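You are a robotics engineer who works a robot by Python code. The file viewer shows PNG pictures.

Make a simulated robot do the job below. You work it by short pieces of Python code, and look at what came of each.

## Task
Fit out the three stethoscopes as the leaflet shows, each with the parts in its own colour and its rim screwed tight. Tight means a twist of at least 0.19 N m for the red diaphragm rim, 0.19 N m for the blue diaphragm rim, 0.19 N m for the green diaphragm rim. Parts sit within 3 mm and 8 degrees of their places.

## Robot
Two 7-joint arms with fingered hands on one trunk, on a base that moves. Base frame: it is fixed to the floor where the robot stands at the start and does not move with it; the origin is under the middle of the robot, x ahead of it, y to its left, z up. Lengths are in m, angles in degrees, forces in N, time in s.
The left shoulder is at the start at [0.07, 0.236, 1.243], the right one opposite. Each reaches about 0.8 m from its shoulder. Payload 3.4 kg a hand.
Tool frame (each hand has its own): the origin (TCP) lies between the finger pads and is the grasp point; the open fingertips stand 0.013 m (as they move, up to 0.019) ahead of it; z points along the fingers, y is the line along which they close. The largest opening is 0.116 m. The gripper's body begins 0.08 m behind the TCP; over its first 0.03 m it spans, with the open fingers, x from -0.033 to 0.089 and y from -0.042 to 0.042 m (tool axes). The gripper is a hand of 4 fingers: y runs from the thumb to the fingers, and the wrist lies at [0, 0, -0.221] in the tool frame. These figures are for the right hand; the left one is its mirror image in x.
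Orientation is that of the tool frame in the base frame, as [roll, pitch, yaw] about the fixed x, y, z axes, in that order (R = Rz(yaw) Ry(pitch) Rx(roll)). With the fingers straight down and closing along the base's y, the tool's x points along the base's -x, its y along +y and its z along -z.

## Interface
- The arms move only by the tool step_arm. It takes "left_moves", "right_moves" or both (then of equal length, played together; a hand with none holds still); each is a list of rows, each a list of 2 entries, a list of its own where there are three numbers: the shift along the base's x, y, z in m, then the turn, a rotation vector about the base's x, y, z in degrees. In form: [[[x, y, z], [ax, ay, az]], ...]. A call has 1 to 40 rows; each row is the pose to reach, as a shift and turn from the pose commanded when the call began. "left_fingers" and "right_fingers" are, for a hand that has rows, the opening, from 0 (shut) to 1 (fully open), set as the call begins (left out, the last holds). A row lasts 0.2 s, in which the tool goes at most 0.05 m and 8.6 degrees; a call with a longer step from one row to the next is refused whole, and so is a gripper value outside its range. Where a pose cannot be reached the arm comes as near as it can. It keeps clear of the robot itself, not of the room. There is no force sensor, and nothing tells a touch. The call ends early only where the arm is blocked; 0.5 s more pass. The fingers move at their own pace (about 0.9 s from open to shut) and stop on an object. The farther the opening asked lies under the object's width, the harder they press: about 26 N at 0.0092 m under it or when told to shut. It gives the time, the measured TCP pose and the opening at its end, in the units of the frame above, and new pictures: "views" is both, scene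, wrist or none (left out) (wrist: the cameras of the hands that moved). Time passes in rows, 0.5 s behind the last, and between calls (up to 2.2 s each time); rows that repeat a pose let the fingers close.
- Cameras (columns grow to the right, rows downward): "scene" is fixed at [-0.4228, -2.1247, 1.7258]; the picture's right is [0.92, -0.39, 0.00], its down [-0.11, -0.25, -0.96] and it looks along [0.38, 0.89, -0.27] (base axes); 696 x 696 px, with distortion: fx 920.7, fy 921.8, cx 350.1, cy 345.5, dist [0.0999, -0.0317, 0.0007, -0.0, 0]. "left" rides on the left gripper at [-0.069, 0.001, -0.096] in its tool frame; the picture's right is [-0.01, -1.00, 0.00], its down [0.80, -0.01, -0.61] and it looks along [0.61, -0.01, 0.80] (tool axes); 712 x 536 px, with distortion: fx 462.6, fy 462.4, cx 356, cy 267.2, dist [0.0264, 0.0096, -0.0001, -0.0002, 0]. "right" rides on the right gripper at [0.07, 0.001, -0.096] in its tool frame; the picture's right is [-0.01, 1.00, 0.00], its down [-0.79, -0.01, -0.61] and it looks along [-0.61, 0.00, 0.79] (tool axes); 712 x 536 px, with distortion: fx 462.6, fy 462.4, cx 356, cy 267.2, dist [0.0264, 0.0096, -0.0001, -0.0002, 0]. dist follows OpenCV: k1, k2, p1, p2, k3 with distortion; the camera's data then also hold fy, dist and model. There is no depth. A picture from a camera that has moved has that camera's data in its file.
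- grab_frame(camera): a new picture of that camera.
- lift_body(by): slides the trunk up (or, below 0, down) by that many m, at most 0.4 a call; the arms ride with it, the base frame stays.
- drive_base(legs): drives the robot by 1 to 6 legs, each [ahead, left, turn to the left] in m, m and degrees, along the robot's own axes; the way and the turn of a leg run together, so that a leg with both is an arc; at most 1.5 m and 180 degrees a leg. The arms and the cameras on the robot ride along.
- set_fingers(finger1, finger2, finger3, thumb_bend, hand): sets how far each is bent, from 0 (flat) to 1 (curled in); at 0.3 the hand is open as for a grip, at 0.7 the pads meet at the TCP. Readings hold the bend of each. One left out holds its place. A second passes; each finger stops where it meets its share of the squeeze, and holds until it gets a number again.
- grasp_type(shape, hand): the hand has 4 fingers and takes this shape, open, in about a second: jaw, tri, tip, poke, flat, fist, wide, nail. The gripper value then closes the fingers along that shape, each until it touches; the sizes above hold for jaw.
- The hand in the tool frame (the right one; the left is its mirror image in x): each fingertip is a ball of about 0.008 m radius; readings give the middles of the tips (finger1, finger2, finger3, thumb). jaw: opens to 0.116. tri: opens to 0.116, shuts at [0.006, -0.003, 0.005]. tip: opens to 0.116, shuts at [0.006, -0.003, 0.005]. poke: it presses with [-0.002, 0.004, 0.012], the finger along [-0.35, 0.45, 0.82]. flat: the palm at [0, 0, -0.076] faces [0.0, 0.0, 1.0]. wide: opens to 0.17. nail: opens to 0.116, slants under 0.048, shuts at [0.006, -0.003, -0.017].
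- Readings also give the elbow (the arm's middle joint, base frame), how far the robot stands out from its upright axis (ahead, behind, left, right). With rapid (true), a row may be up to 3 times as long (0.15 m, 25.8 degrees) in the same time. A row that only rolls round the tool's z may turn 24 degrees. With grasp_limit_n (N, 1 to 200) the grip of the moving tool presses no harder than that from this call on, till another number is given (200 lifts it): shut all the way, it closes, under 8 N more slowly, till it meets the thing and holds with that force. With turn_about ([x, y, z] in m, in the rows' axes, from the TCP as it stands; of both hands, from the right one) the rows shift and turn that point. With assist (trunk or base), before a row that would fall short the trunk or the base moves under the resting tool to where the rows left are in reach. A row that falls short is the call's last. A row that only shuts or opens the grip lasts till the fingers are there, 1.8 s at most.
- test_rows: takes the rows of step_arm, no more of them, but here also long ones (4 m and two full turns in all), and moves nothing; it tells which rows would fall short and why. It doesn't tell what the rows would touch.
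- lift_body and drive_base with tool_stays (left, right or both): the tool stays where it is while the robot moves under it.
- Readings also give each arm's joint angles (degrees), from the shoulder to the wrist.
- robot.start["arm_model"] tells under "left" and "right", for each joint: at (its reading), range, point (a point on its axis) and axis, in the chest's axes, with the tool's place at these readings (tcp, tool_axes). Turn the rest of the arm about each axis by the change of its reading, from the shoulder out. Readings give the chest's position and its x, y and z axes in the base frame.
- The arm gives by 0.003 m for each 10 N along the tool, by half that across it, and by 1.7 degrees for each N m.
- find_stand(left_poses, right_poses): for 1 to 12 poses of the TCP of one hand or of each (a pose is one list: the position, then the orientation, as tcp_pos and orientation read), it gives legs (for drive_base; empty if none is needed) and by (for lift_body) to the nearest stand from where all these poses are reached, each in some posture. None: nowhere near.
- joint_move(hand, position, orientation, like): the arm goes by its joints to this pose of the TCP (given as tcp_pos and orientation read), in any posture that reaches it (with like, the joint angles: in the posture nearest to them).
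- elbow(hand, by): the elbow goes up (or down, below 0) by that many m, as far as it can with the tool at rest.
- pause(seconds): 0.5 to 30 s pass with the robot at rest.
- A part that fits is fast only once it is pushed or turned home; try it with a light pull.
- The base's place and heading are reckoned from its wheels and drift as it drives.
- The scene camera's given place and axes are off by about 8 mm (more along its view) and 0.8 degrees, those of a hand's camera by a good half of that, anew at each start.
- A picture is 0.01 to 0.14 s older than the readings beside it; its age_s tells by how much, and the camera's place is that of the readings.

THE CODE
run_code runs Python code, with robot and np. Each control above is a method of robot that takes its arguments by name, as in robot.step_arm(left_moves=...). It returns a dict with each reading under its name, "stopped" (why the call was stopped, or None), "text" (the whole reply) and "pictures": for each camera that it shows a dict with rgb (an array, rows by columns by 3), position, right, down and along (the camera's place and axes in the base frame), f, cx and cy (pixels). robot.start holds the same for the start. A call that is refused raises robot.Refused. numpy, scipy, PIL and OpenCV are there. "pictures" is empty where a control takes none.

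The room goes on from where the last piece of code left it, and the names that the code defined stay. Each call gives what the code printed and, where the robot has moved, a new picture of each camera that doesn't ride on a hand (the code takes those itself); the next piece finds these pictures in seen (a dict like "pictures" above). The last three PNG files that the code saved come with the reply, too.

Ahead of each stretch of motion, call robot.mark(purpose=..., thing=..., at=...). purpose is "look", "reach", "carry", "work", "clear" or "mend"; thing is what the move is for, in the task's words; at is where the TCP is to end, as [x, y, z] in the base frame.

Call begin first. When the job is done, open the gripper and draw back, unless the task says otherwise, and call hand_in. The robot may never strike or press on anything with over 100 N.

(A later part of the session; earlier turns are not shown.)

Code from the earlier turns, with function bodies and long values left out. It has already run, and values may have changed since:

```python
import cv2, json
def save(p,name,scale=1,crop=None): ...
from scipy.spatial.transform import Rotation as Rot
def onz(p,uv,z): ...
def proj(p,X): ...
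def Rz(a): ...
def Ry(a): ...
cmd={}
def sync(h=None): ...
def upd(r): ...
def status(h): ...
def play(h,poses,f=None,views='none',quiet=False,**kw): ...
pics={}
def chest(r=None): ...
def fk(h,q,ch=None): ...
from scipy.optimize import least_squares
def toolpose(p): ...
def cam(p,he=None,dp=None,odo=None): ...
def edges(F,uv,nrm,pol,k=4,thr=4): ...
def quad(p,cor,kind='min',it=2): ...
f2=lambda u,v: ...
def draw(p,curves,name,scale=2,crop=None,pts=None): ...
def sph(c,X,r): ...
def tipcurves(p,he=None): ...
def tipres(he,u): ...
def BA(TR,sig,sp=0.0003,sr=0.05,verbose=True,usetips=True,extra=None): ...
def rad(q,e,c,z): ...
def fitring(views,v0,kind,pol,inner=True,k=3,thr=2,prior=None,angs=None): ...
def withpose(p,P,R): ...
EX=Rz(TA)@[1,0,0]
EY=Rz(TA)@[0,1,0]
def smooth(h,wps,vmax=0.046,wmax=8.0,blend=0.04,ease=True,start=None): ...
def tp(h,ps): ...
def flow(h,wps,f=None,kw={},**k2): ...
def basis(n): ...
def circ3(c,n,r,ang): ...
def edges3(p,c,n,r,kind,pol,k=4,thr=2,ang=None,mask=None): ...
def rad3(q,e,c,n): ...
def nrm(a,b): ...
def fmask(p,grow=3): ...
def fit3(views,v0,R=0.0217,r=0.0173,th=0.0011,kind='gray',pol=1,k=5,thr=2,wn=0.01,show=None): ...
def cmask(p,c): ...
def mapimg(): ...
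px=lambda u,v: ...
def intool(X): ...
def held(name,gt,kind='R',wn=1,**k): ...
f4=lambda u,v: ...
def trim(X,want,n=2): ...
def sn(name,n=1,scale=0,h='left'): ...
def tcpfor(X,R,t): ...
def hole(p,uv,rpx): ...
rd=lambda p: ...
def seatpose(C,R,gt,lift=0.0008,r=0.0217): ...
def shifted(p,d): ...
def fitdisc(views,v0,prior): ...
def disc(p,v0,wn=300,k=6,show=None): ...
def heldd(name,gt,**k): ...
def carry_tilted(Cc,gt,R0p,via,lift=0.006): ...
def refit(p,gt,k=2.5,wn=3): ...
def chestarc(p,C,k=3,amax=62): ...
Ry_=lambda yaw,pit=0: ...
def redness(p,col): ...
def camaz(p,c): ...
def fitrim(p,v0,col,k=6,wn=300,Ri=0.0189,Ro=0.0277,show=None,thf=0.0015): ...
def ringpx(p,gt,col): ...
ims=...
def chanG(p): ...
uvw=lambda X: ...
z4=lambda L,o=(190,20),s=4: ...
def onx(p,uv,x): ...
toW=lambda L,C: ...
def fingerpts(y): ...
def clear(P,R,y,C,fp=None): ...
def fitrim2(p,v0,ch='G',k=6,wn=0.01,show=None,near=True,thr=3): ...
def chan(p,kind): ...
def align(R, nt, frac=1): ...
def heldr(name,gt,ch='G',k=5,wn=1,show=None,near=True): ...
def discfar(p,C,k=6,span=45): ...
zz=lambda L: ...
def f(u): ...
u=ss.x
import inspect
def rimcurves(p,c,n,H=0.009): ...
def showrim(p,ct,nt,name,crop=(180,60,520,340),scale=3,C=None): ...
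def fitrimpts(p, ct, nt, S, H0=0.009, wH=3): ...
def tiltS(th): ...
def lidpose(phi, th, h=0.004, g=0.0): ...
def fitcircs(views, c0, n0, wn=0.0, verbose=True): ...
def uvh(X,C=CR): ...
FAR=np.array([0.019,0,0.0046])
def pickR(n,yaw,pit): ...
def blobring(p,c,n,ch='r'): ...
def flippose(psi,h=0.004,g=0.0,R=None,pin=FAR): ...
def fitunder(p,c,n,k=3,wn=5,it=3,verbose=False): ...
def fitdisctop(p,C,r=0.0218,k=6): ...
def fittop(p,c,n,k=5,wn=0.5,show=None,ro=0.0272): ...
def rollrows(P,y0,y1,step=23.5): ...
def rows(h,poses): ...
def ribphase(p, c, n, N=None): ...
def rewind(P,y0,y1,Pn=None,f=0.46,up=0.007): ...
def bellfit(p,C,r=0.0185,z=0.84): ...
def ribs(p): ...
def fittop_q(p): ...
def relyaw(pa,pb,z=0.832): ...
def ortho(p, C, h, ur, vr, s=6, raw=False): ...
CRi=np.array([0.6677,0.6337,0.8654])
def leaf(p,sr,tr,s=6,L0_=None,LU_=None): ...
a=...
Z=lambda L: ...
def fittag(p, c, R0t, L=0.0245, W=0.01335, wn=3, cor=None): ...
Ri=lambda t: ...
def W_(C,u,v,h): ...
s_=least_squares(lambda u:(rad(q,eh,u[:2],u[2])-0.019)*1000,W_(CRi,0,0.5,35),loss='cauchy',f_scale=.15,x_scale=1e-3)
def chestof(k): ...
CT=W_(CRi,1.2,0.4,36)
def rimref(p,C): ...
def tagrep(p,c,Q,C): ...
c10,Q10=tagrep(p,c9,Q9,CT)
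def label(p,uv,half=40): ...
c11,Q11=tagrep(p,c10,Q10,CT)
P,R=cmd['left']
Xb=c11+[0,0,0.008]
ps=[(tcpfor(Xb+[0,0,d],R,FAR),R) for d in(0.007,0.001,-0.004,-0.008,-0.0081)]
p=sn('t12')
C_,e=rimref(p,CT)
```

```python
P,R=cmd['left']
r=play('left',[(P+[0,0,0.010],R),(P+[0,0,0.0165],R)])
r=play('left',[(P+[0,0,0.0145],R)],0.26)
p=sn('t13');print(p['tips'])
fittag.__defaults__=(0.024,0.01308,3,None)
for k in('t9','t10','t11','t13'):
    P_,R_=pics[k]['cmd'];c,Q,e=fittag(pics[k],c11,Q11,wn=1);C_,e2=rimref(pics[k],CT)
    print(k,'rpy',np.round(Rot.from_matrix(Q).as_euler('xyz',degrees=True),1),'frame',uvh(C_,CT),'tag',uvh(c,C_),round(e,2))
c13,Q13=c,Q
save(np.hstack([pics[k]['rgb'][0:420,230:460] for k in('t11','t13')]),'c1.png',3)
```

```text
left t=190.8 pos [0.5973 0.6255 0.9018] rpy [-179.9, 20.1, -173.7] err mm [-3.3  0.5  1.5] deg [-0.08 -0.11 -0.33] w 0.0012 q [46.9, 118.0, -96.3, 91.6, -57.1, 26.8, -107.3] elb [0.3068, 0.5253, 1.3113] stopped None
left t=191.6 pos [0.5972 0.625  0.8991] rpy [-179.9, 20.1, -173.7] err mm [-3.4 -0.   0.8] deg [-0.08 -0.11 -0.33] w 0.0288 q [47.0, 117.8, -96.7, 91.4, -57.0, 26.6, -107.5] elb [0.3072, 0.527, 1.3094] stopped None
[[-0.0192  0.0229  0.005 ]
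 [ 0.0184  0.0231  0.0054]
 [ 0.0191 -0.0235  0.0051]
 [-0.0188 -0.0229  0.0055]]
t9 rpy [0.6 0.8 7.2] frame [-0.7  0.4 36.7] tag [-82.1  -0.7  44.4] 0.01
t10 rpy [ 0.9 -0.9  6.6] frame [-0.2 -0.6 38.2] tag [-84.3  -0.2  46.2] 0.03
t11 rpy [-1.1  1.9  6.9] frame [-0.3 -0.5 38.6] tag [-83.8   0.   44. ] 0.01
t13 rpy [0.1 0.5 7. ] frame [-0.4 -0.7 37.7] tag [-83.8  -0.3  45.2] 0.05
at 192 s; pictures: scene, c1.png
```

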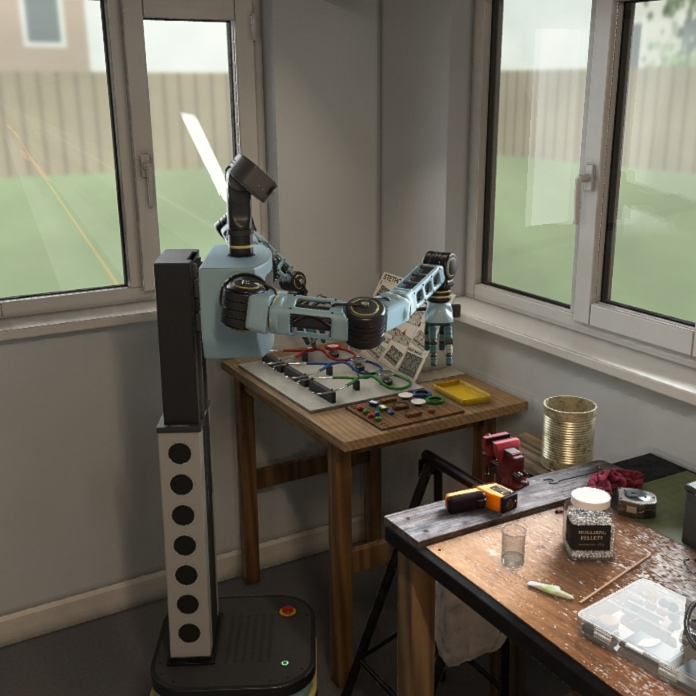

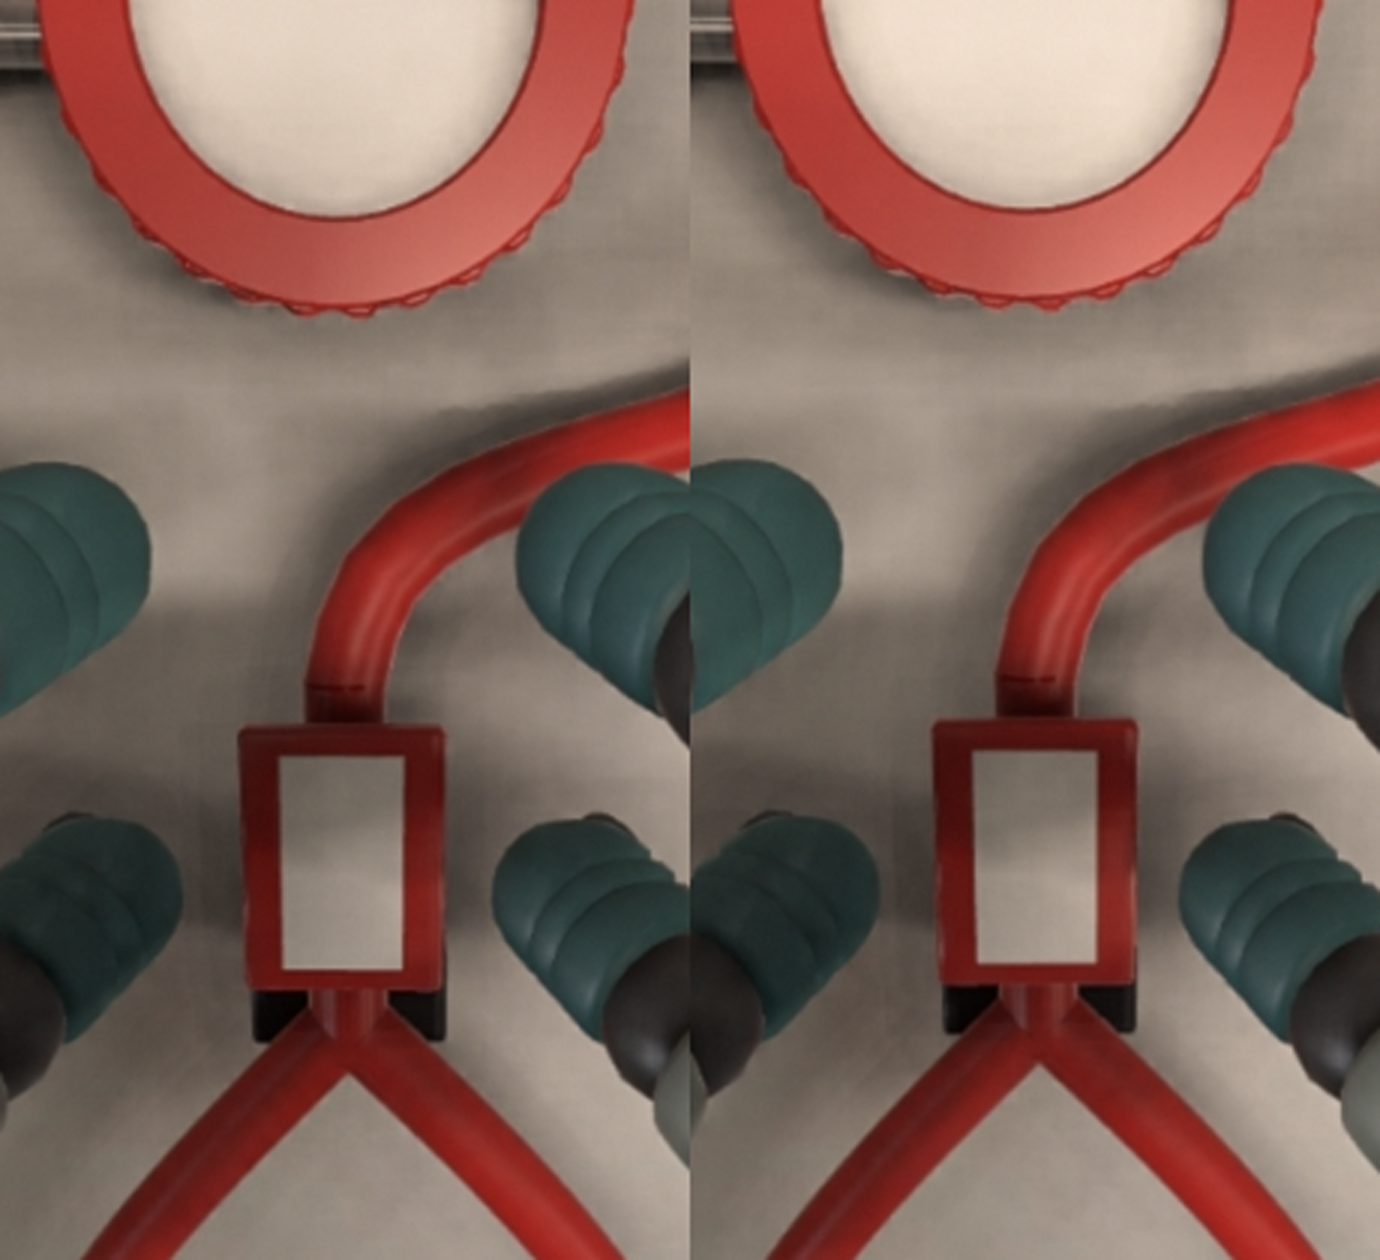

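```python
P,R=cmd['left']
Pk=tcpfor(c13-[0,0,0.0025],R,FAR);print((Pk-P)*1e3)
robot.mark(purpose='work',thing='red name tag',at=Pk.round(4).tolist())
r=play('left',[((P+Pk)/2,R),(Pk,R)])
r=play('left',[(Pk,R)]*2,0.155,grasp_limit_n=3)
p=sn('t14');print(p['tips']);c14,Q14=tagrep(p,c13,Q13,CT)
r=play('left',[(Pk+[0,0,0.003],R),(Pk+[0,0,0.007],R)])
p=sn('t15');print(p['tips']);c15,Q15=tagrep(p,c14,Q14,CT)
save(np.hstack([pics[k]['rgb'][0:420,230:460] for k in('t14','t15')]),'c1.png',3)
```

```text
[  1.0168  -0.3891 -13.7171]
left t=192.6 pos [0.5986 0.6258 0.8841] rpy [-179.9, 20.1, -173.7] err mm [-3.   1.2 -0.5] deg [-0.08 -0.11 -0.33] w 0.0295 q [47.5, 115.6, -98.7, 89.8, -56.3, 24.8, -108.3] elb [0.3171, 0.5274, 1.304] stopped None
left t=193.3 pos [0.5986 0.6259 0.8836] rpy [-179.9, 20.1, -173.7] err mm [-3.   1.3 -1. ] deg [-0.08 -0.11 -0.33] w 0.0187 q [47.5, 115.5, -98.8, 89.8, -56.3, 24.8, -108.2] elb [0.3197, 0.5281, 1.3022] stopped None
[[-0.0191  0.016   0.0041]
 [ 0.0194  0.0173  0.005 ]
 [ 0.019  -0.0182  0.005 ]
 [-0.0191 -0.0164  0.0038]]
in tool [18.69 -0.24  3.14] rpy [0.6 0.7 7.2] frame [-0.4 -0.9 39.3] tag [-83.9  -0.3  44.7] 0.2
left t=194.2 pos [0.5991 0.6252 0.8912] rpy [-179.9, 20.1, -173.7] err mm [-2.5  0.6 -0.4] deg [-0.08 -0.11 -0.33] w 0.0184 q [47.0, 116.4, -97.5, 90.5, -56.7, 25.7, -107.6] elb [0.3135, 0.5258, 1.3059] stopped None
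[[-0.0181  0.0168  0.006 ]
 [ 0.019   0.0165  0.0043]
 [ 0.0187 -0.0174  0.0051]
 [-0.019  -0.0175  0.0048]]
in tool [21.93  0.44 10.19] rpy [0.2 1.1 7.1] frame [-0.9 -0.3 38.6] tag [-84.   -0.2  44.7] 0.06
at 194 s; pictures: scene, c1.png
```

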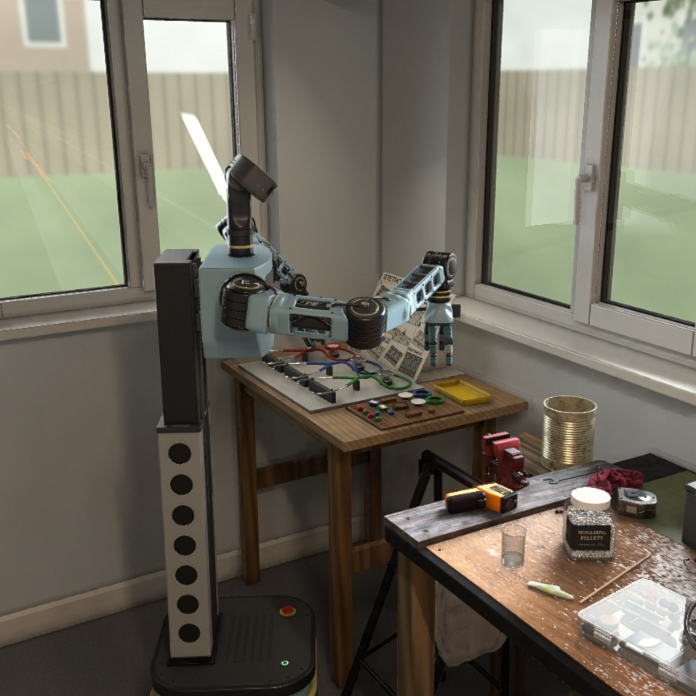

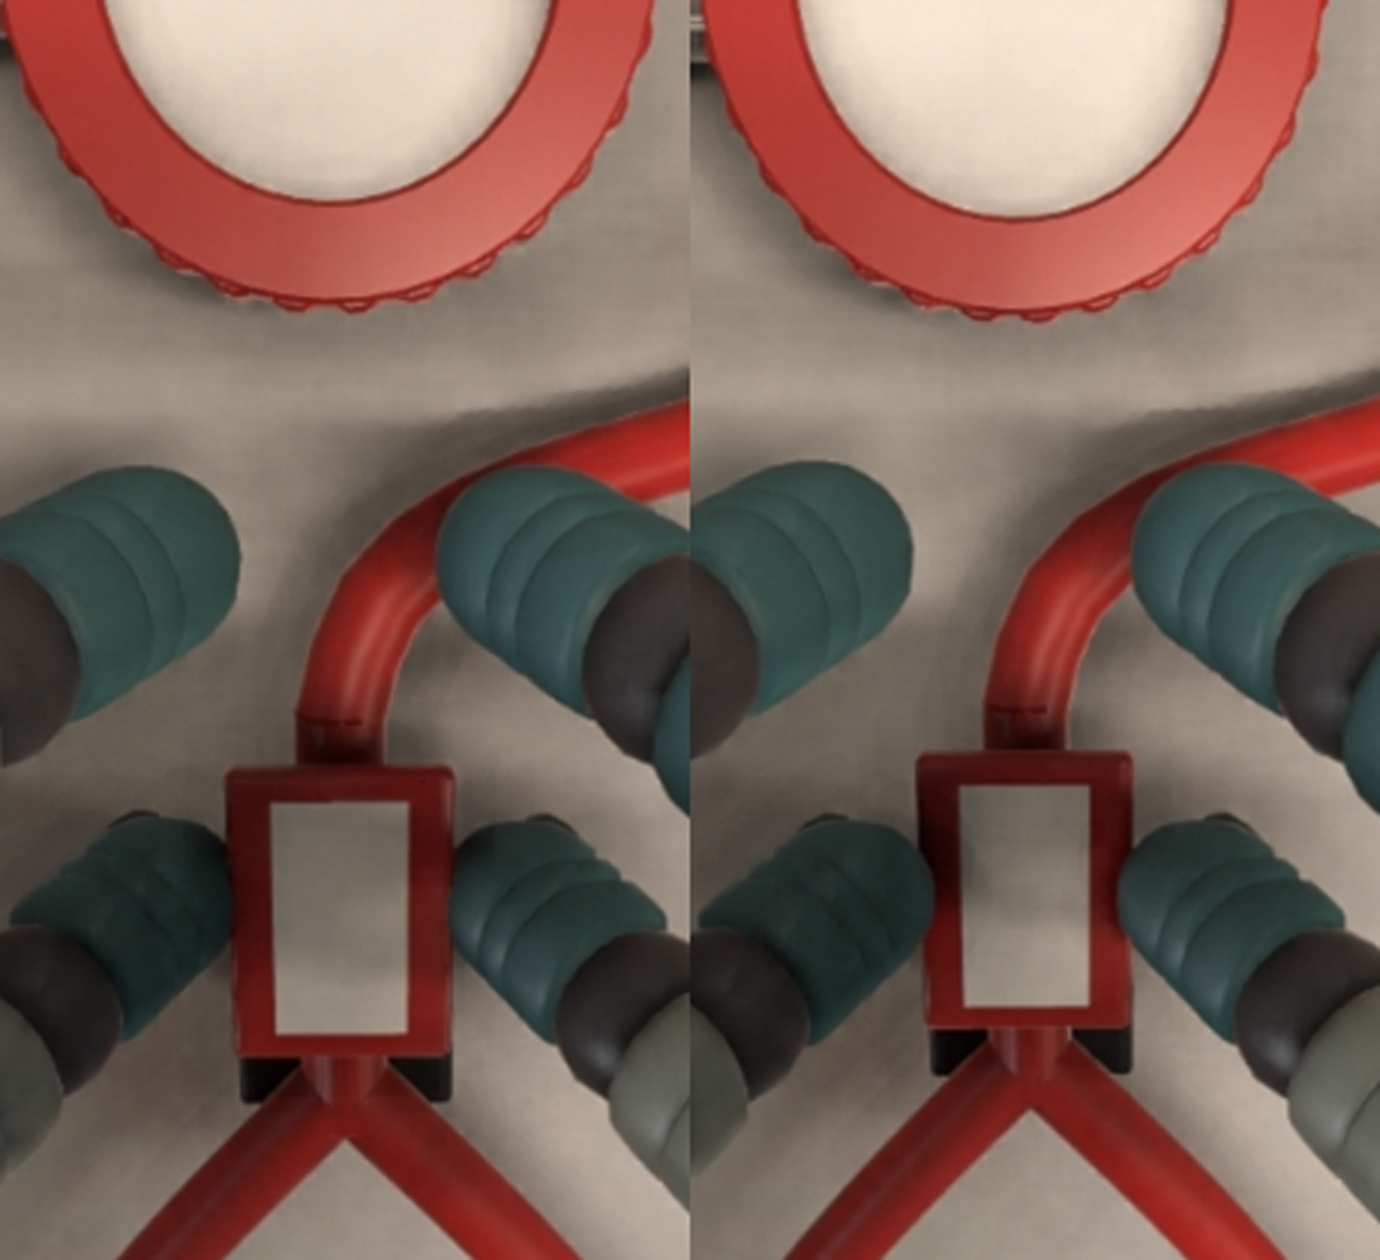

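```python
for k in('n1','n2','n3','n4','n5','n6','n7','n8','m1','b4'):
    v_=pics[k];print(k,np.round(v_['tips']*1e3,1).tolist(),np.round(v_['cmd'][0],4) if 'cmd' in v_ else '')
save(np.hstack([pics['n5']['rgb'][150:536,100:600],pics['b4']['rgb'][100:486,100:600]]),'c1.png',1.8)
CB=np.array([0.56,0.08,0.8275+0.036-0.001])
save(np.hstack([ortho(pics[k],CB,8,(-30,70),(-80,95),5) for k in('b1','t0')]),'c2.png')
save(np.hstack([ortho(pics[k],CB,8,(-30,70),(-80,95),5) for k in('b5','n19')]),'c3.png')
```

```text
n1 [[-19.4, 28.1, -14.7], [19.3, 28.2, -14.4], [18.6, -27.3, -13.8], [-18.6, -28.4, -14.3]] [0.6689 0.1579 0.8602]
n2 [[-19.4, 28.1, -14.7], [19.3, 28.2, -14.4], [18.6, -27.3, -13.8], [-18.6, -28.4, -14.3]] [0.6684 0.1574 0.8347]
n3 [[-19.4, 28.1, -14.7], [19.3, 28.2, -14.4], [18.6, -27.3, -13.8], [-18.6, -28.4, -14.3]] [0.6684 0.1574 0.8331]
n4 [[-18.6, 19.5, -18.2], [18.8, 18.3, -18.2], [18.6, -18.6, -18.0], [-18.7, -20.8, -17.4]] [0.6684 0.1574 0.8331]
n5 [[-19.4, 27.3, -13.7], [18.4, 28.1, -14.1], [18.9, -27.9, -13.4], [-18.7, -27.7, -13.5]] [0.6684 0.1574 0.8306]
n6 [[-18.4, 22.4, -18.0], [19.0, 24.7, -16.2], [19.1, -25.3, -16.6], [-19.5, -24.9, -15.4]] [0.6684 0.1574 0.8306]
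n7 [[-18.9, 20.2, -17.4], [19.2, 19.3, -19.1], [19.1, -20.9, -19.8], [-19.1, -22.7, -18.3]] [0.6684 0.1574 0.8366]
n8 [[-19.1, 20.5, -17.3], [18.7, 21.2, -17.2], [19.2, -21.7, -16.9], [-18.6, -20.9, -16.7]] [0.6684 0.1574 0.8446]
m1 [[-19.4, 28.1, -14.7], [19.3, 28.2, -14.4], [18.6, -27.3, -13.8], [-18.6, -28.4, -14.3]] [0.68  0.395 0.925]
b4 [[-18.8, 14.2, 2.5], [19.2, 13.9, 3.1], [18.9, -15.3, 2.8], [-19.1, -14.7, 4.1]] [0.6654 0.0251 0.8473]
at 194 s; pictures: c1.png, c2.png, c3.png
```

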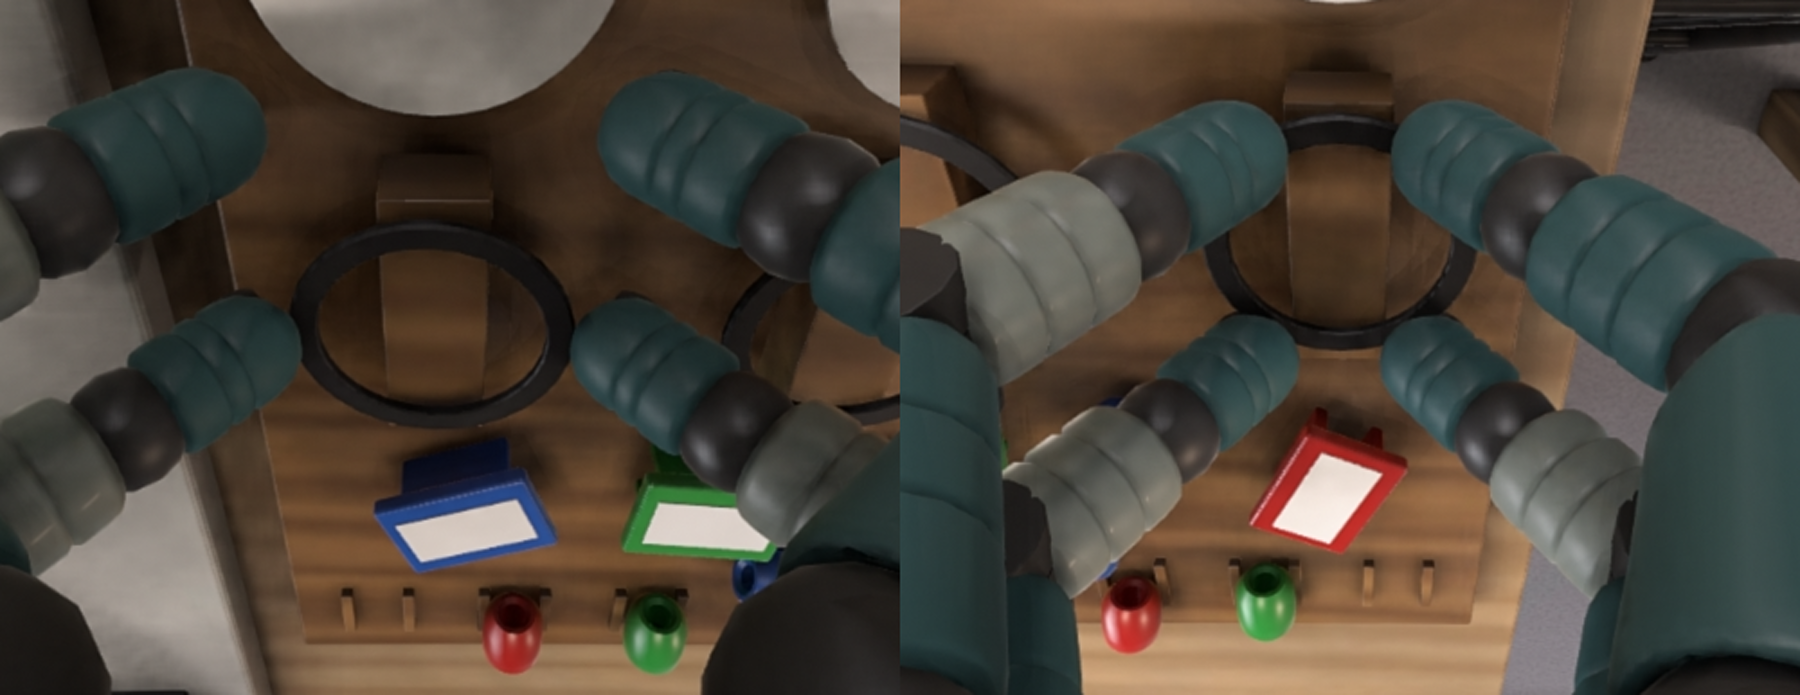

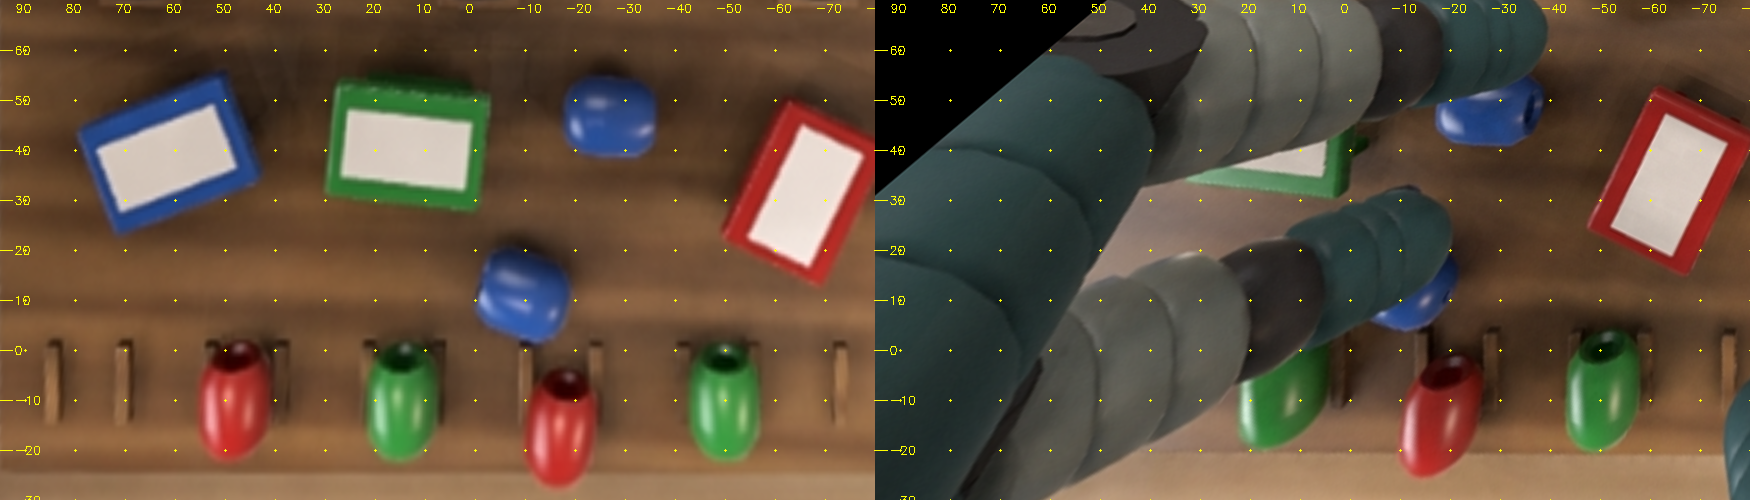

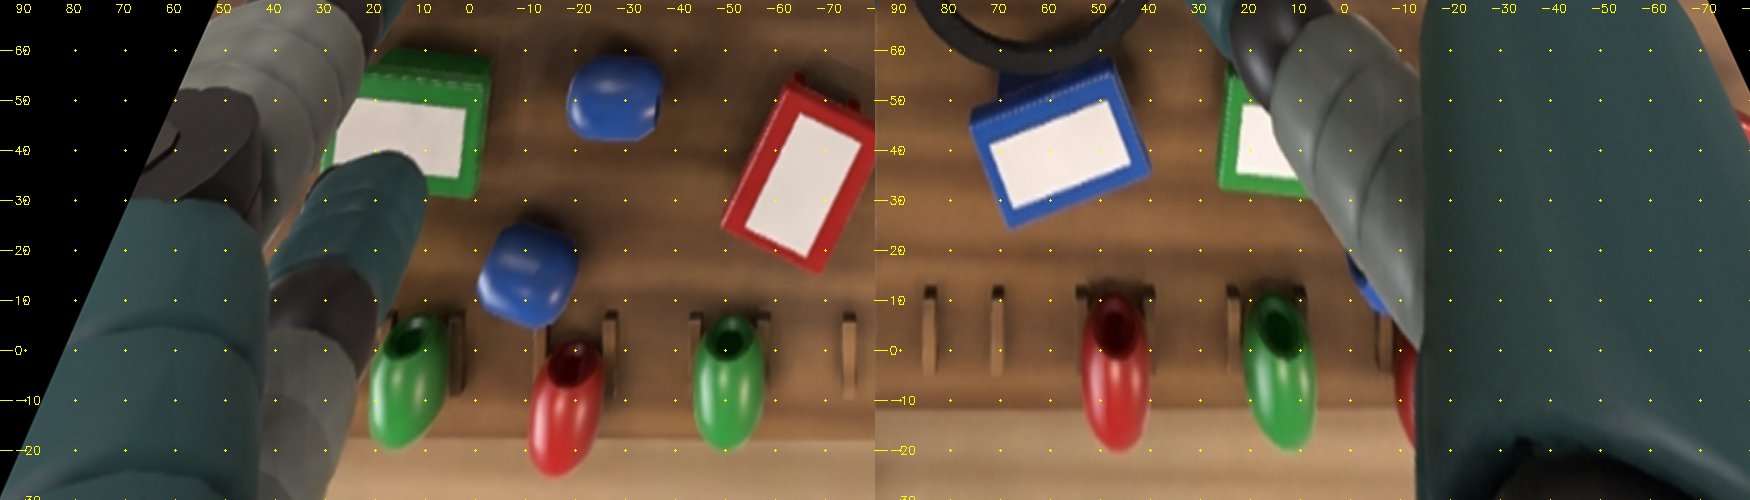

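```python
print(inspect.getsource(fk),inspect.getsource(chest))
ch0=chest('left') if 'h' in inspect.signature(chest).parameters else chest()
print(ch0)
P,R=cmd['left']
def stub(i,s,C=None): return W_(CRi-EY*0.1667*i if C is None else C,-280,s*36.5,36)
tipR1=W_(CB,-8,47,9);tipR2=W_(CB,-13,-18,9)
up=np.array([0,0,0.04])
def chain(L): return robot.test_rows(left_moves=rows('left',L))['text'].split('\n')[0][:330]
for name,L in {
 'A+':[(P+up,R),(tcpfor(tipR1,Ry_(0,-25),FAR),Ry_(0,-25)),(tcpfor(stub(0,1),Ry_(90,-25),FAR),Ry_(90,-25))],
 'A-':[(P+up,R),(tcpfor(tipR2,Ry_(0,-25),FAR),Ry_(0,-25)),(tcpfor(stub(0,-1),Ry_(-90,-25),FAR),Ry_(-90,-25))],
 'B-':[(P+up,R),(tcpfor(stub(0,1),Ry_(90,-25),FAR),Ry_(90,-25)),(tcpfor(tipR2,Ry_(179,-25),FAR),Ry_(179,-25)),(tcpfor(stub(0,-1),Ry_(90,-25),FAR),Ry_(90,-25))]}.items():
    print(name,chain(L))
```

```text
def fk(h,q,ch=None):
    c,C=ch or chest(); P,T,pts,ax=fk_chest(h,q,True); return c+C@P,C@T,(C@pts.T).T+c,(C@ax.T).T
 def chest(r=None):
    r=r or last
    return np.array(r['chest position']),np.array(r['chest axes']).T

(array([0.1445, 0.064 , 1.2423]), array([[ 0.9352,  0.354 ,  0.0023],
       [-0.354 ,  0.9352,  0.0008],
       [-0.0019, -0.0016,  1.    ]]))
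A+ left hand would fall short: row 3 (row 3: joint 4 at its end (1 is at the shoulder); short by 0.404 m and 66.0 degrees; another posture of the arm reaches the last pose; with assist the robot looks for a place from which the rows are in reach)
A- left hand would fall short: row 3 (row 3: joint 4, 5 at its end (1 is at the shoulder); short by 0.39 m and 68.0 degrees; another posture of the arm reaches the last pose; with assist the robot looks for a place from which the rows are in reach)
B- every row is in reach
at 194 s; pictures: scene
```

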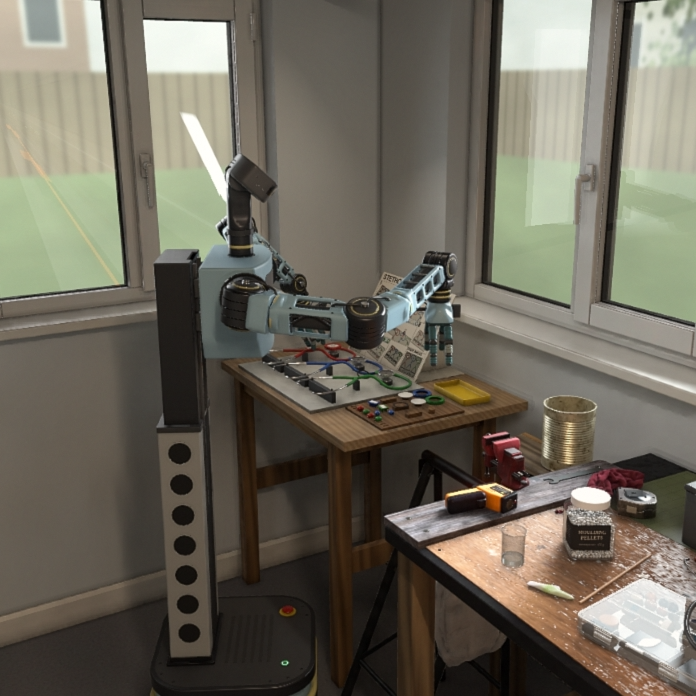

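```python
robot.mark(purpose='clear',thing='red name tag',at=(P+[0,0,0.09]).round(4).tolist())
r=upd(robot.lift_body(by=0.09));print(r['text'][:600])
c_old=cmd['left'];sync();print(cmd['left'][0]-c_old[0]);status('left')
P,R=cmd['left']
def E_(X,yaw,pit=-25,dz=0): return (tcpfor(np.array(X)+[0,0,dz],Ry_(yaw,pit),FAR),Ry_(yaw,pit))
for name,L in {
 'A+':[E_(tipR1,0),E_(tipR1,0,dz=.07),E_(stub(0,1),90,dz=.04),E_(stub(0,1),90)],
 'A-':[E_(tipR2,0),E_(tipR2,0,dz=.07),E_(stub(0,-1),-90,dz=.04),E_(stub(0,-1),-90)],
 'A270':[E_(tipR2,0),E_(tipR2,0,dz=.07),E_(stub(1,0),135,dz=.04),E_(stub(0,-1),270,dz=.04),E_(stub(0,-1),270)],
 'B-':[E_(stub(0,1),90),E_(tipR2,179,dz=.07),E_(tipR2,179),E_(tipR2,179,dz=.07),E_(stub(0,-1),90)],
 'blue-':[E_(tipR2,-90),E_(tipR2,-90,dz=.07),E_(stub(1,-1),-90,dz=.04),E_(stub(1,-1),-90)],
 'blue+':[E_(tipR2,90),E_(tipR2,90,dz=.07),E_(stub(1,1),90,dz=.04),E_(stub(1,1),90)],
 'green-':[E_(tipR2,0),E_(tipR2,0,dz=.07),E_(stub(2,-1),-90,dz=.04),E_(stub(2,-1),-90)],
 'green+':[E_(tipR2,0),E_(tipR2,0,dz=.07),E_(stub(2,1),90,dz=.04),E_(stub(2,1),90)],
 'rim':[(np.array([0.773,0.105,0.838]),Ry_(90))]}.items():
    print(name,chain(L))
```

```text
time_s: 196.0
left_tcp_pos: [0.6005, 0.626, 0.9813]
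left_orientation: [-179.8, 20.0, -173.7]
left_gripper_width: 0.0175
left_shape: jaw
left_bend: [0.64, 0.64, 0.64, 0.64]
left_fingertips: [[-0.0181, 0.0168, 0.006], [0.0188, 0.0174, 0.0042], [0.0187, -0.0174, 0.0051], [-0.019, -0.0175, 0.0048]]
left_joint angles: [48.2, 116.6, -98.1, 90.5, -57.8, 26.1, -107.1]
left_elbow: [0.3124, 0.5261, 1.3918]
right_tcp_pos: [0.6203, -0.1896, 1.1644]
right_orientation: [-179.9, -0.1, 159.4]
right_gripper_width: 0.1162
right_shape: jaw
right_bend: [0.3, 0.3, 0.3, 0.3]
right_fingertips: [[0.0197, 0.066, 0.004
[-0.0011  0.0014  0.0897]
left t=196.0 pos [0.6005 0.626  0.9813] rpy [-179.8, 20.0, -173.7] err mm [0. 0. 0.] deg [0. 0. 0.] w 0.0175 q [48.2, 116.6, -98.1, 90.5, -57.8, 26.1, -107.1] elb [0.3124, 0.5261, 1.3918] stopped None
A+ every row is in reach
A- left hand would fall short: row 3, 4 (row 3: joint 3, 7 at its end (1 is at the shoulder); short by 0.358 m and 62.0 degrees; another posture of the arm reaches the last pose; with assist the robot looks for a place from which the rows are in reach)
A270 every row is in reach
B- every row is in reach
blue- left hand would fall short: row 3, 4 (row 3: joint 7 at its end (1 is at the shoulder); short by 0.027 m and 0.0 degrees; another posture of the arm reaches the last pose; with assist the robot looks for a place from which the rows are in reach)
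blue+ every row is in reach
green- left hand would fall short: row 3, 4 (row 3: joint 3, 7 at its end (1 is at the shoulder); short by 0.102 m and 46.0 degrees; another posture of the arm reaches the last pose; with assist the robot looks for a place from which the rows are in reach)
green+ every row is in reach
rim every row is in reach
at 196 s; pictures: scene
```

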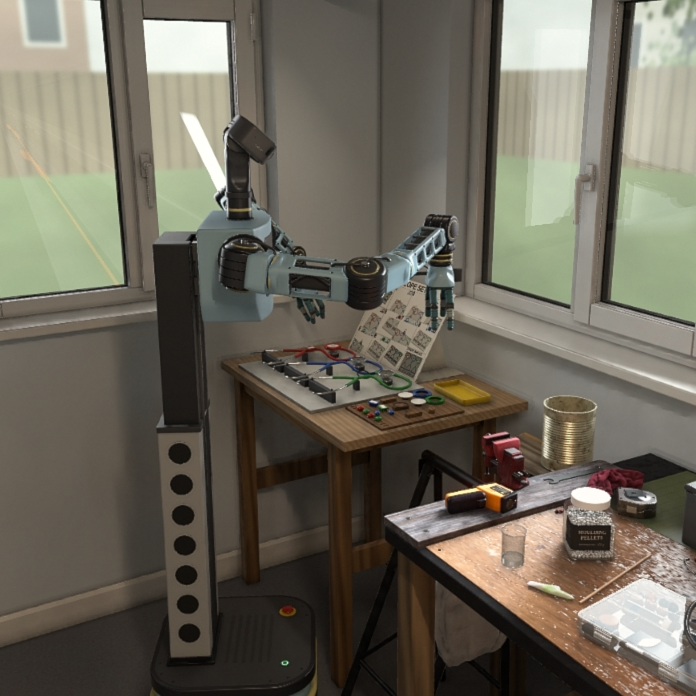

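```python
cmd['left']=(c_old[0]+[0,0,0.09],c_old[1]);P,R=cmd['left']
PT=-28
pre=E_(tipR1,0,PT,0.03)
robot.mark(purpose='reach',thing='red ear tip',at=E_(tipR1,0,PT)[0].round(4).tolist())
ps=smooth('left',[E_(tipR1+[0.005,0.06,0],0,PT,0.07),pre],vmax=0.048,blend=0.04)
print(len(ps),tp('left',ps))
r=play('left',ps+[ps[-1]],0.22)
p=sn('u0',scale=1.5);print(p['tips'])
uv=proj(cam(p),tipR1)[0].astype(int);save(p,'c1.png',7,(uv[0]-70,uv[1]-55,uv[0]+100,uv[1]+55));print(uv)
```

```text
12 every row is in reach
left t=199.6 pos [0.5598 0.1281 0.8786] rpy [-179.9, 27.9, -172.7] err mm [-0.9  0.6  0.1] deg [-0.1   0.09  0.05] w 0.0256 q [52.0, 50.5, -105.0, 120.7, -163.2, 80.1, 28.4] elb [0.5027, 0.387, 1.2043] stopped None
[[-0.019   0.0212  0.0049]
 [ 0.0196  0.0214  0.0049]
 [ 0.02   -0.0202  0.0048]
 [-0.0185 -0.0211  0.005 ]]
[344 282]
at 200 s; pictures: scene, u0.png, c1.png
```

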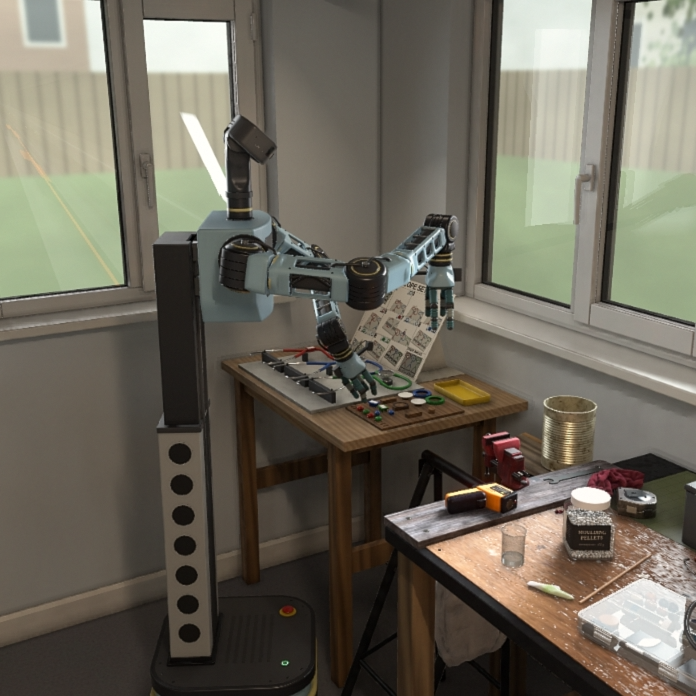

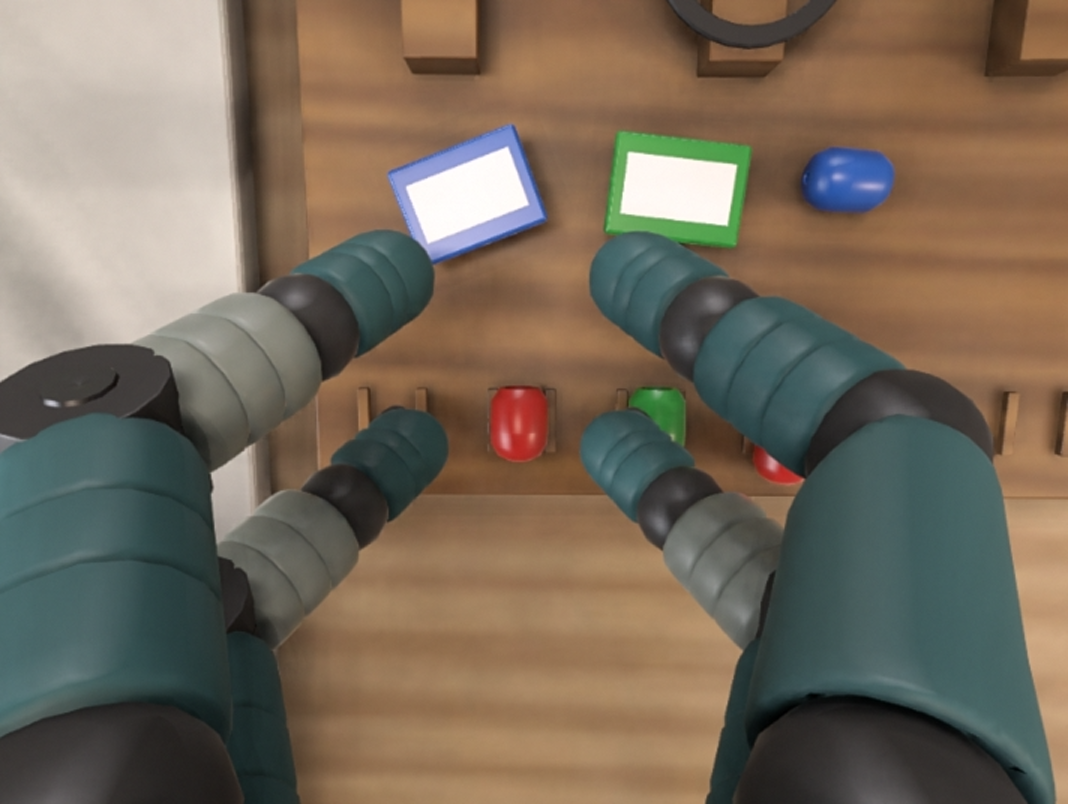

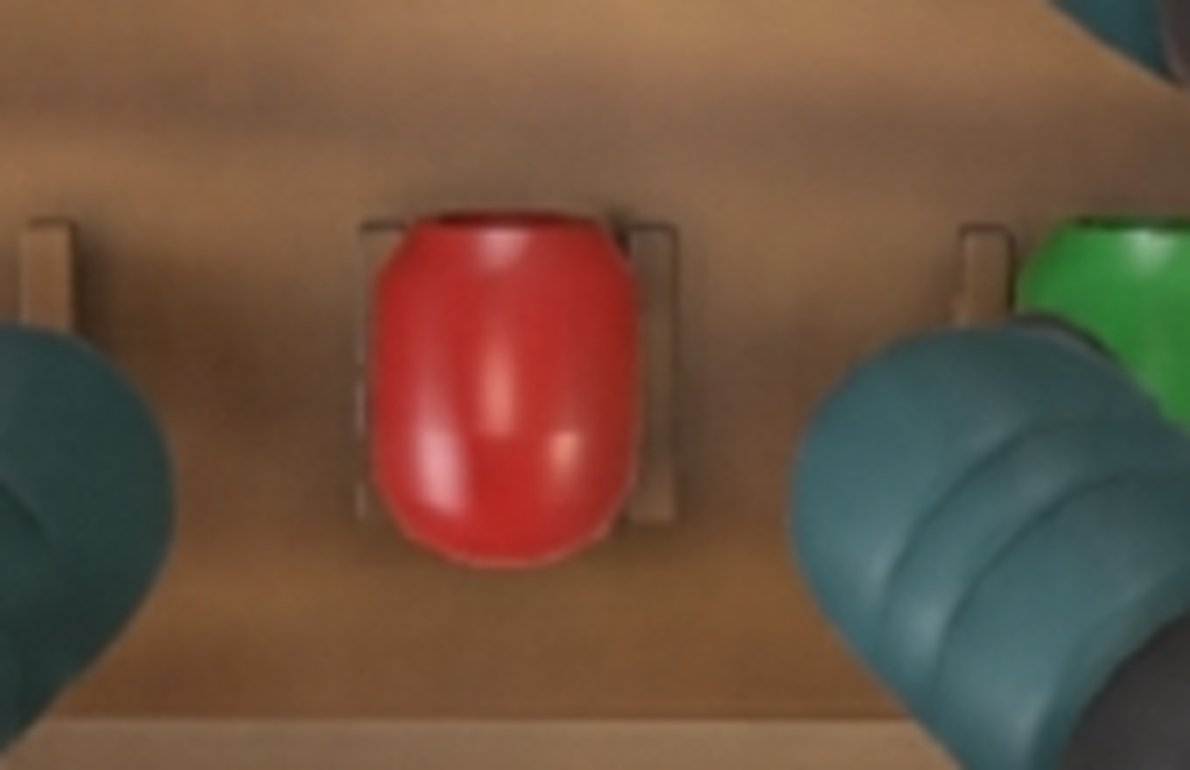

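```python
from scipy.spatial import ConvexHull
def cmap(p,col):
    im=p['rgb'].astype(np.float32);s=im.sum(2)+30
    R_,G_,B_=im[...,0],im[...,1],im[...,2]
    return 255*{'r':(R_-1.35*G_)/s,'g':(G_-R_)/s,'b':(B_-R_)/s}[col]
PROF=np.array([[0,4.8],[1.2,5.7],[2.8,6.5],[5,6.8],[9,6.85],[12.5,6.7],[14.5,6.1],[16.2,4.9],[17.4,3.2],[18,1.5]])
def tipsil(q,c,a,prof=None,sc=1):
    prof=PROF if prof is None else prof
    e1,e2=basis(a);t=np.radians(np.arange(0,360,7.5));ring=np.outer(np.cos(t),e1)+np.outer(np.sin(t),e2)
    X=(c[None,None]+a[None,None]*((9-prof[:,0])*1e-3*sc)[:,None,None]+ring[None]*(prof[:,1]*1e-3*sc)[:,None,None]).reshape(-1,3)
    uv=proj(q,X);H=ConvexHull(uv);return uv[H.vertices],H.equations
def tipedges(p,c,a,col,k=3,n=70,extra=None):
    q=cam(p);V,_=tipsil(q,c,a);V=np.vstack([V,V[:1]]);d=np.r_[0,np.cumsum(np.linalg.norm(np.diff(V,axis=0),axis=1))]
    f=lambda t:np.c_[np.interp(t%d[-1],d,V[:,0]),np.interp(t%d[-1],d,V[:,1])];t=np.arange(n)/n*d[-1]
    uv=f(t);tg=f(t+1.5)-f(t-1.5);nn=np.c_[tg[:,1],-tg[:,0]];nn/=np.linalg.norm(nn,axis=1,keepdims=True);nn*=np.sign(((uv-uv.mean(0))*nn).sum(1))[:,None]
    e,ok=edges(cmap(p,col),uv,nn,-1,k,3)
    m=fmask(p,1) if col=='r' else tealmask(p)
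    ok&=~m[np.clip(e[:,1].round().astype(int),0,535),np.clip(e[:,0].round().astype(int),0,711)]
    return e[ok]
def tealmask(p,grow=2):
    im=p['rgb'].astype(float);R_,G_,B_=im[...,0],im[...,1],im[...,2];mu=im.mean(2)+10
    m=((G_+B_)/2-R_)/mu>0.15;m&=np.abs(G_-B_)/mu<0.2
    return cv2.dilate(cv2.morphologyEx(m.astype(np.uint8),cv2.MORPH_OPEN,np.ones((4,4))),np.ones((2*grow+1,2*grow+1)))>0
def silres(q,e,c,a,prof=None,sc=1):
    _,Eq=tipsil(q,c,a,prof,sc);return (e@Eq[:,:2].T+Eq[:,2]).max(1)
# put the earlier views into this picture's frame through the blue tag's label
cb,Qb,e=fittag(p,np.array([0.598,0.144,0.841]),Rz(118),wn=100);cg,Qg,e2=fittag(p,np.array([0.606,0.098,0.841]),Rz(90),wn=100);print(cb,cg,e,e2)
VW=[p]
for k in('n10','n19','n5','b1'):
    c_,Q_,e=fittag(pics[k],cb,Qb,wn=100);print(k,np.round((c_-cb)*1e3,1),round(e,2));P_,R_=toolpose(pics[k]);VW.append(withpose(pics[k],P_+cb-c_,R_))
c=np.r_[onz(cam(p),z4([(505,388)],(274,227),7)[0],0.8355)];a=EX.copy();prof=PROF.copy()
for it in range(4):
    Es=[tipedges(v_,c,a,'r',k=[5,4,2.5,2][it]) for v_ in VW]
    def f(u):
        a_=Rz(u[3])@Ry(u[4])@EX;pr=PROF.copy();pr[:,1]+=u[5:15];pr[:,0]=9+(pr[:,0]-9)*(1+u[15]*0.01)
        return np.r_[np.concatenate([silres(cam(v_),e,c+u[:3]*1e-3,a_,pr)*w for v_,e,w in zip(VW,Es,(2,1,1,1,.5))]),u[5:15]*0.5,u[15]*.05]
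    s_=least_squares(f,np.zeros(16),loss='soft_l1',f_scale=.4,diff_step=None);u=s_.x
    c=c+u[:3]*1e-3;a=Rz(u[3])@Ry(u[4])@EX;PROF[:,1]+=u[5:15];PROF[:,0]=9+(PROF[:,0]-9)*(1+u[15]*0.01)
print(c,u[3:5],np.round(PROF,2).tolist(),np.median(np.abs(s_.fun)),'axis under label',(cb[2]-c[2])*1e3)
ims=[]
for v_,e in zip(VW[:4],Es):
    uv=proj(cam(v_),c)[0].astype(int);V=tipsil(cam(v_),c,a)[0];uv[1]=min(uv[1],495);ims.append(draw(v_,[np.vstack([V,V[:1]])],None,6,(uv[0]-35,uv[1]-40,uv[0]+35,uv[1]+40),pts=e))
save(np.hstack(ims),'c1.png')
```

```text
Traceback (most recent call last):
  File "code170", line 27, in <module>
    cb,Qb,e=fittag(p,np.array([0.598,0.144,0.841]),Rz(118),wn=100);cg,Qg,e2=fittag(p,np.array([0.606,0.098,0.841]),Rz(90),wn=100);print(cb,cg,e,e2)
            ~~~~~~^^^^^^^^^^^^^^^^^^^^^^^^^^^^^^^^^^^^^^^^^^^^^^^^
  File "code148", line 10, in fittag
    s=least_squares(f,np.zeros(6),x_scale=[1e-3]*3+[.01]*3);Q=Rot.from_rotvec(s.x[3:]).as_matrix()@R0t
ValueError: Residuals are not finite in the initial point.
at 200 s; pictures: none, as the robot has not moved
```

```python
def label(p,uv):
    F=chan(p,'min'); u,v=int(round(uv[0])),int(round(uv[1])); im=p['rgb'].astype(float)
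    sat=(im.max(2)-im.min(2))/(im.max(2)+1)
    m=((F>F[v,u]*0.68)&(sat<sat[v,u]+0.13)).astype(np.uint8);m=cv2.morphologyEx(m,cv2.MORPH_OPEN,np.ones((5,5)))
    n,lab=cv2.connectedComponents(m,connectivity=4); mm=(lab==lab[v,u]).astype(np.uint8)
    c=cv2.convexHull(max(cv2.findContours(mm,cv2.RETR_EXTERNAL,cv2.CHAIN_APPROX_NONE)[0],key=len))
    for eps in np.arange(1,12,.5):
        a=cv2.approxPolyDP(c,eps,True)
        if len(a)==4:break
    return quad(p,a.reshape(4,2))
cb,Qb,e=fittag(p,np.array([0.598,0.144,0.841]),Rz(118),wn=100);cg,Qg,e2=fittag(p,np.array([0.606,0.098,0.841]),Rz(90),wn=100);print(cb,cg,e,e2)
VW=[p]
for k in('n10','n19','n5','b1'):
    c_,Q_,e=fittag(pics[k],cb,Qb,wn=100);print(k,np.round((c_-cb)*1e3,1),round(e,2));P_,R_=toolpose(pics[k]);VW.append(withpose(pics[k],P_+cb-c_,R_))
c=np.r_[onz(cam(p),z4([(505,388)],(274,227),7)[0],0.8355)];a=EX.copy()
for it in range(4):
    Es=[tipedges(v_,c,a,'r',k=[5,4,2.5,2][it]) for v_ in VW]
    def f(u):
        a_=Rz(u[3])@Ry(u[4])@EX;pr=PROF.copy();pr[:,1]+=u[5:15];pr[:,0]=9+(pr[:,0]-9)*(1+u[15]*0.01)
        return np.r_[np.concatenate([silres(cam(v_),e,c+u[:3]*1e-3,a_,pr)*w for v_,e,w in zip(VW,Es,(2,1,1,1,.5))]),u[5:15]*0.5,u[15]*.05]
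    s_=least_squares(f,np.zeros(16),loss='soft_l1',f_scale=.4);u=s_.x
    c=c+u[:3]*1e-3;a=Rz(u[3])@Ry(u[4])@EX;PROF[:,1]+=u[5:15];PROF[:,0]=9+(PROF[:,0]-9)*(1+u[15]*0.01)
print(c,u[3:5],np.round(PROF,2).tolist(),np.median(np.abs(s_.fun)),'axis under label',(cb[2]-c[2])*1e3)
ims=[]
for v_,e in zip(VW[:4],Es):
    uv=proj(cam(v_),c)[0].astype(int);V=tipsil(cam(v_),c,a)[0];uv[1]=min(uv[1],495);ims.append(draw(v_,[np.vstack([V,V[:1]])],None,6,(uv[0]-35,uv[1]-40,uv[0]+35,uv[1]+40),pts=e))
save(np.hstack(ims),'c1.png')
```

```text
[0.5967 0.143  0.8424] [0.6042 0.0973 0.8422] 0.07724180817184706 0.07895802981161976
Traceback (most recent call last):
  File "code171", line 14, in <module>
    c_,Q_,e=fittag(pics[k],cb,Qb,wn=100);print(k,np.round((c_-cb)*1e3,1),round(e,2));P_,R_=toolpose(pics[k]);VW.append(withpose(pics[k],P_+cb-c_,R_))
            ~~~~~~^^^^^^^^^^^^^^^^^^^^^^
  File "code148", line 10, in fittag
    s=least_squares(f,np.zeros(6),x_scale=[1e-3]*3+[.01]*3);Q=Rot.from_rotvec(s.x[3:]).as_matrix()@R0t
ValueError: Residuals are not finite in the initial point.
at 200 s; pictures: none, as the robot has not moved
```

```python
_label=label
def label(p,uv,rad_=14):
    F=cv2.erode(chan(p,'min').astype(np.float32),np.ones((9,9)));u,v=int(round(uv[0])),int(round(uv[1]))
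    yy,xx=np.mgrid[max(0,v-rad_):min(536,v+rad_+1),max(0,u-rad_):min(712,u+rad_+1)];sc=F[yy,xx]-0.6*np.hypot(yy-v,xx-u);i=np.argmax(sc)
    return _label(p,(xx.ravel()[i],yy.ravel()[i]))
VW=[p]
for k in('n10','n19','n5','b1'):
  try:
    c_,Q_,e=fittag(pics[k],cb,Qb,wn=100);print(k,np.round((c_-cb)*1e3,1),round(e,2));P_,R_=toolpose(pics[k]);VW.append(withpose(pics[k],P_+cb-c_,R_))
  except Exception as ex: print(k,ex)
c=np.r_[onz(cam(p),z4([(505,388)],(274,227),7)[0],0.8355)];a=EX.copy()
for it in range(4):
    Es=[tipedges(v_,c,a,'r',k=[5,4,2.5,2][it]) for v_ in VW]
    def f(u):
        a_=Rz(u[3])@Ry(u[4])@EX;pr=PROF.copy();pr[:,1]+=u[5:15];pr[:,0]=9+(pr[:,0]-9)*(1+u[15]*0.01)
        return np.r_[np.concatenate([silres(cam(v_),e,c+u[:3]*1e-3,a_,pr)*w for v_,e,w in zip(VW,Es,(2,1,1,1,.5))]),u[5:15]*0.5,u[15]*.05]
    s_=least_squares(f,np.zeros(16),loss='soft_l1',f_scale=.4);u=s_.x
    c=c+u[:3]*1e-3;a=Rz(u[3])@Ry(u[4])@EX;PROF[:,1]+=u[5:15];PROF[:,0]=9+(PROF[:,0]-9)*(1+u[15]*0.01)
print(c,u[3:5],np.round(PROF,2).tolist(),np.median(np.abs(s_.fun)),'axis under label',(cb[2]-c[2])*1e3)
ims=[]
for v_,e in zip(VW[:4],Es):
    uv=proj(cam(v_),c)[0].astype(int);V=tipsil(cam(v_),c,a)[0];uv[1]=min(uv[1],495);ims.append(draw(v_,[np.vstack([V,V[:1]])],None,6,(uv[0]-35,uv[1]-40,uv[0]+35,uv[1]+40),pts=e))
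save(np.hstack(ims),'c1.png')
```

```text
n10 Residuals are not finite in the initial point.
n19 Residuals are not finite in the initial point.
n5 [ 2.6  0.  -1.6] 0.05
b1 [ 1.  -0.3  4.5] 0.04
[0.5464 0.1253 0.8353] [-1.2066 -2.5905] [[0.53, 4.76], [1.66, 5.39], [3.17, 6.42], [5.24, 6.75], [9.0, 6.89], [12.29, 6.66], [14.17, 6.4], [15.77, 5.13], [16.9, 4.03], [17.47, 1.5]] 0.36500059252932715 axis under label 7.098825933064212
at 200 s; pictures: c1.png
```

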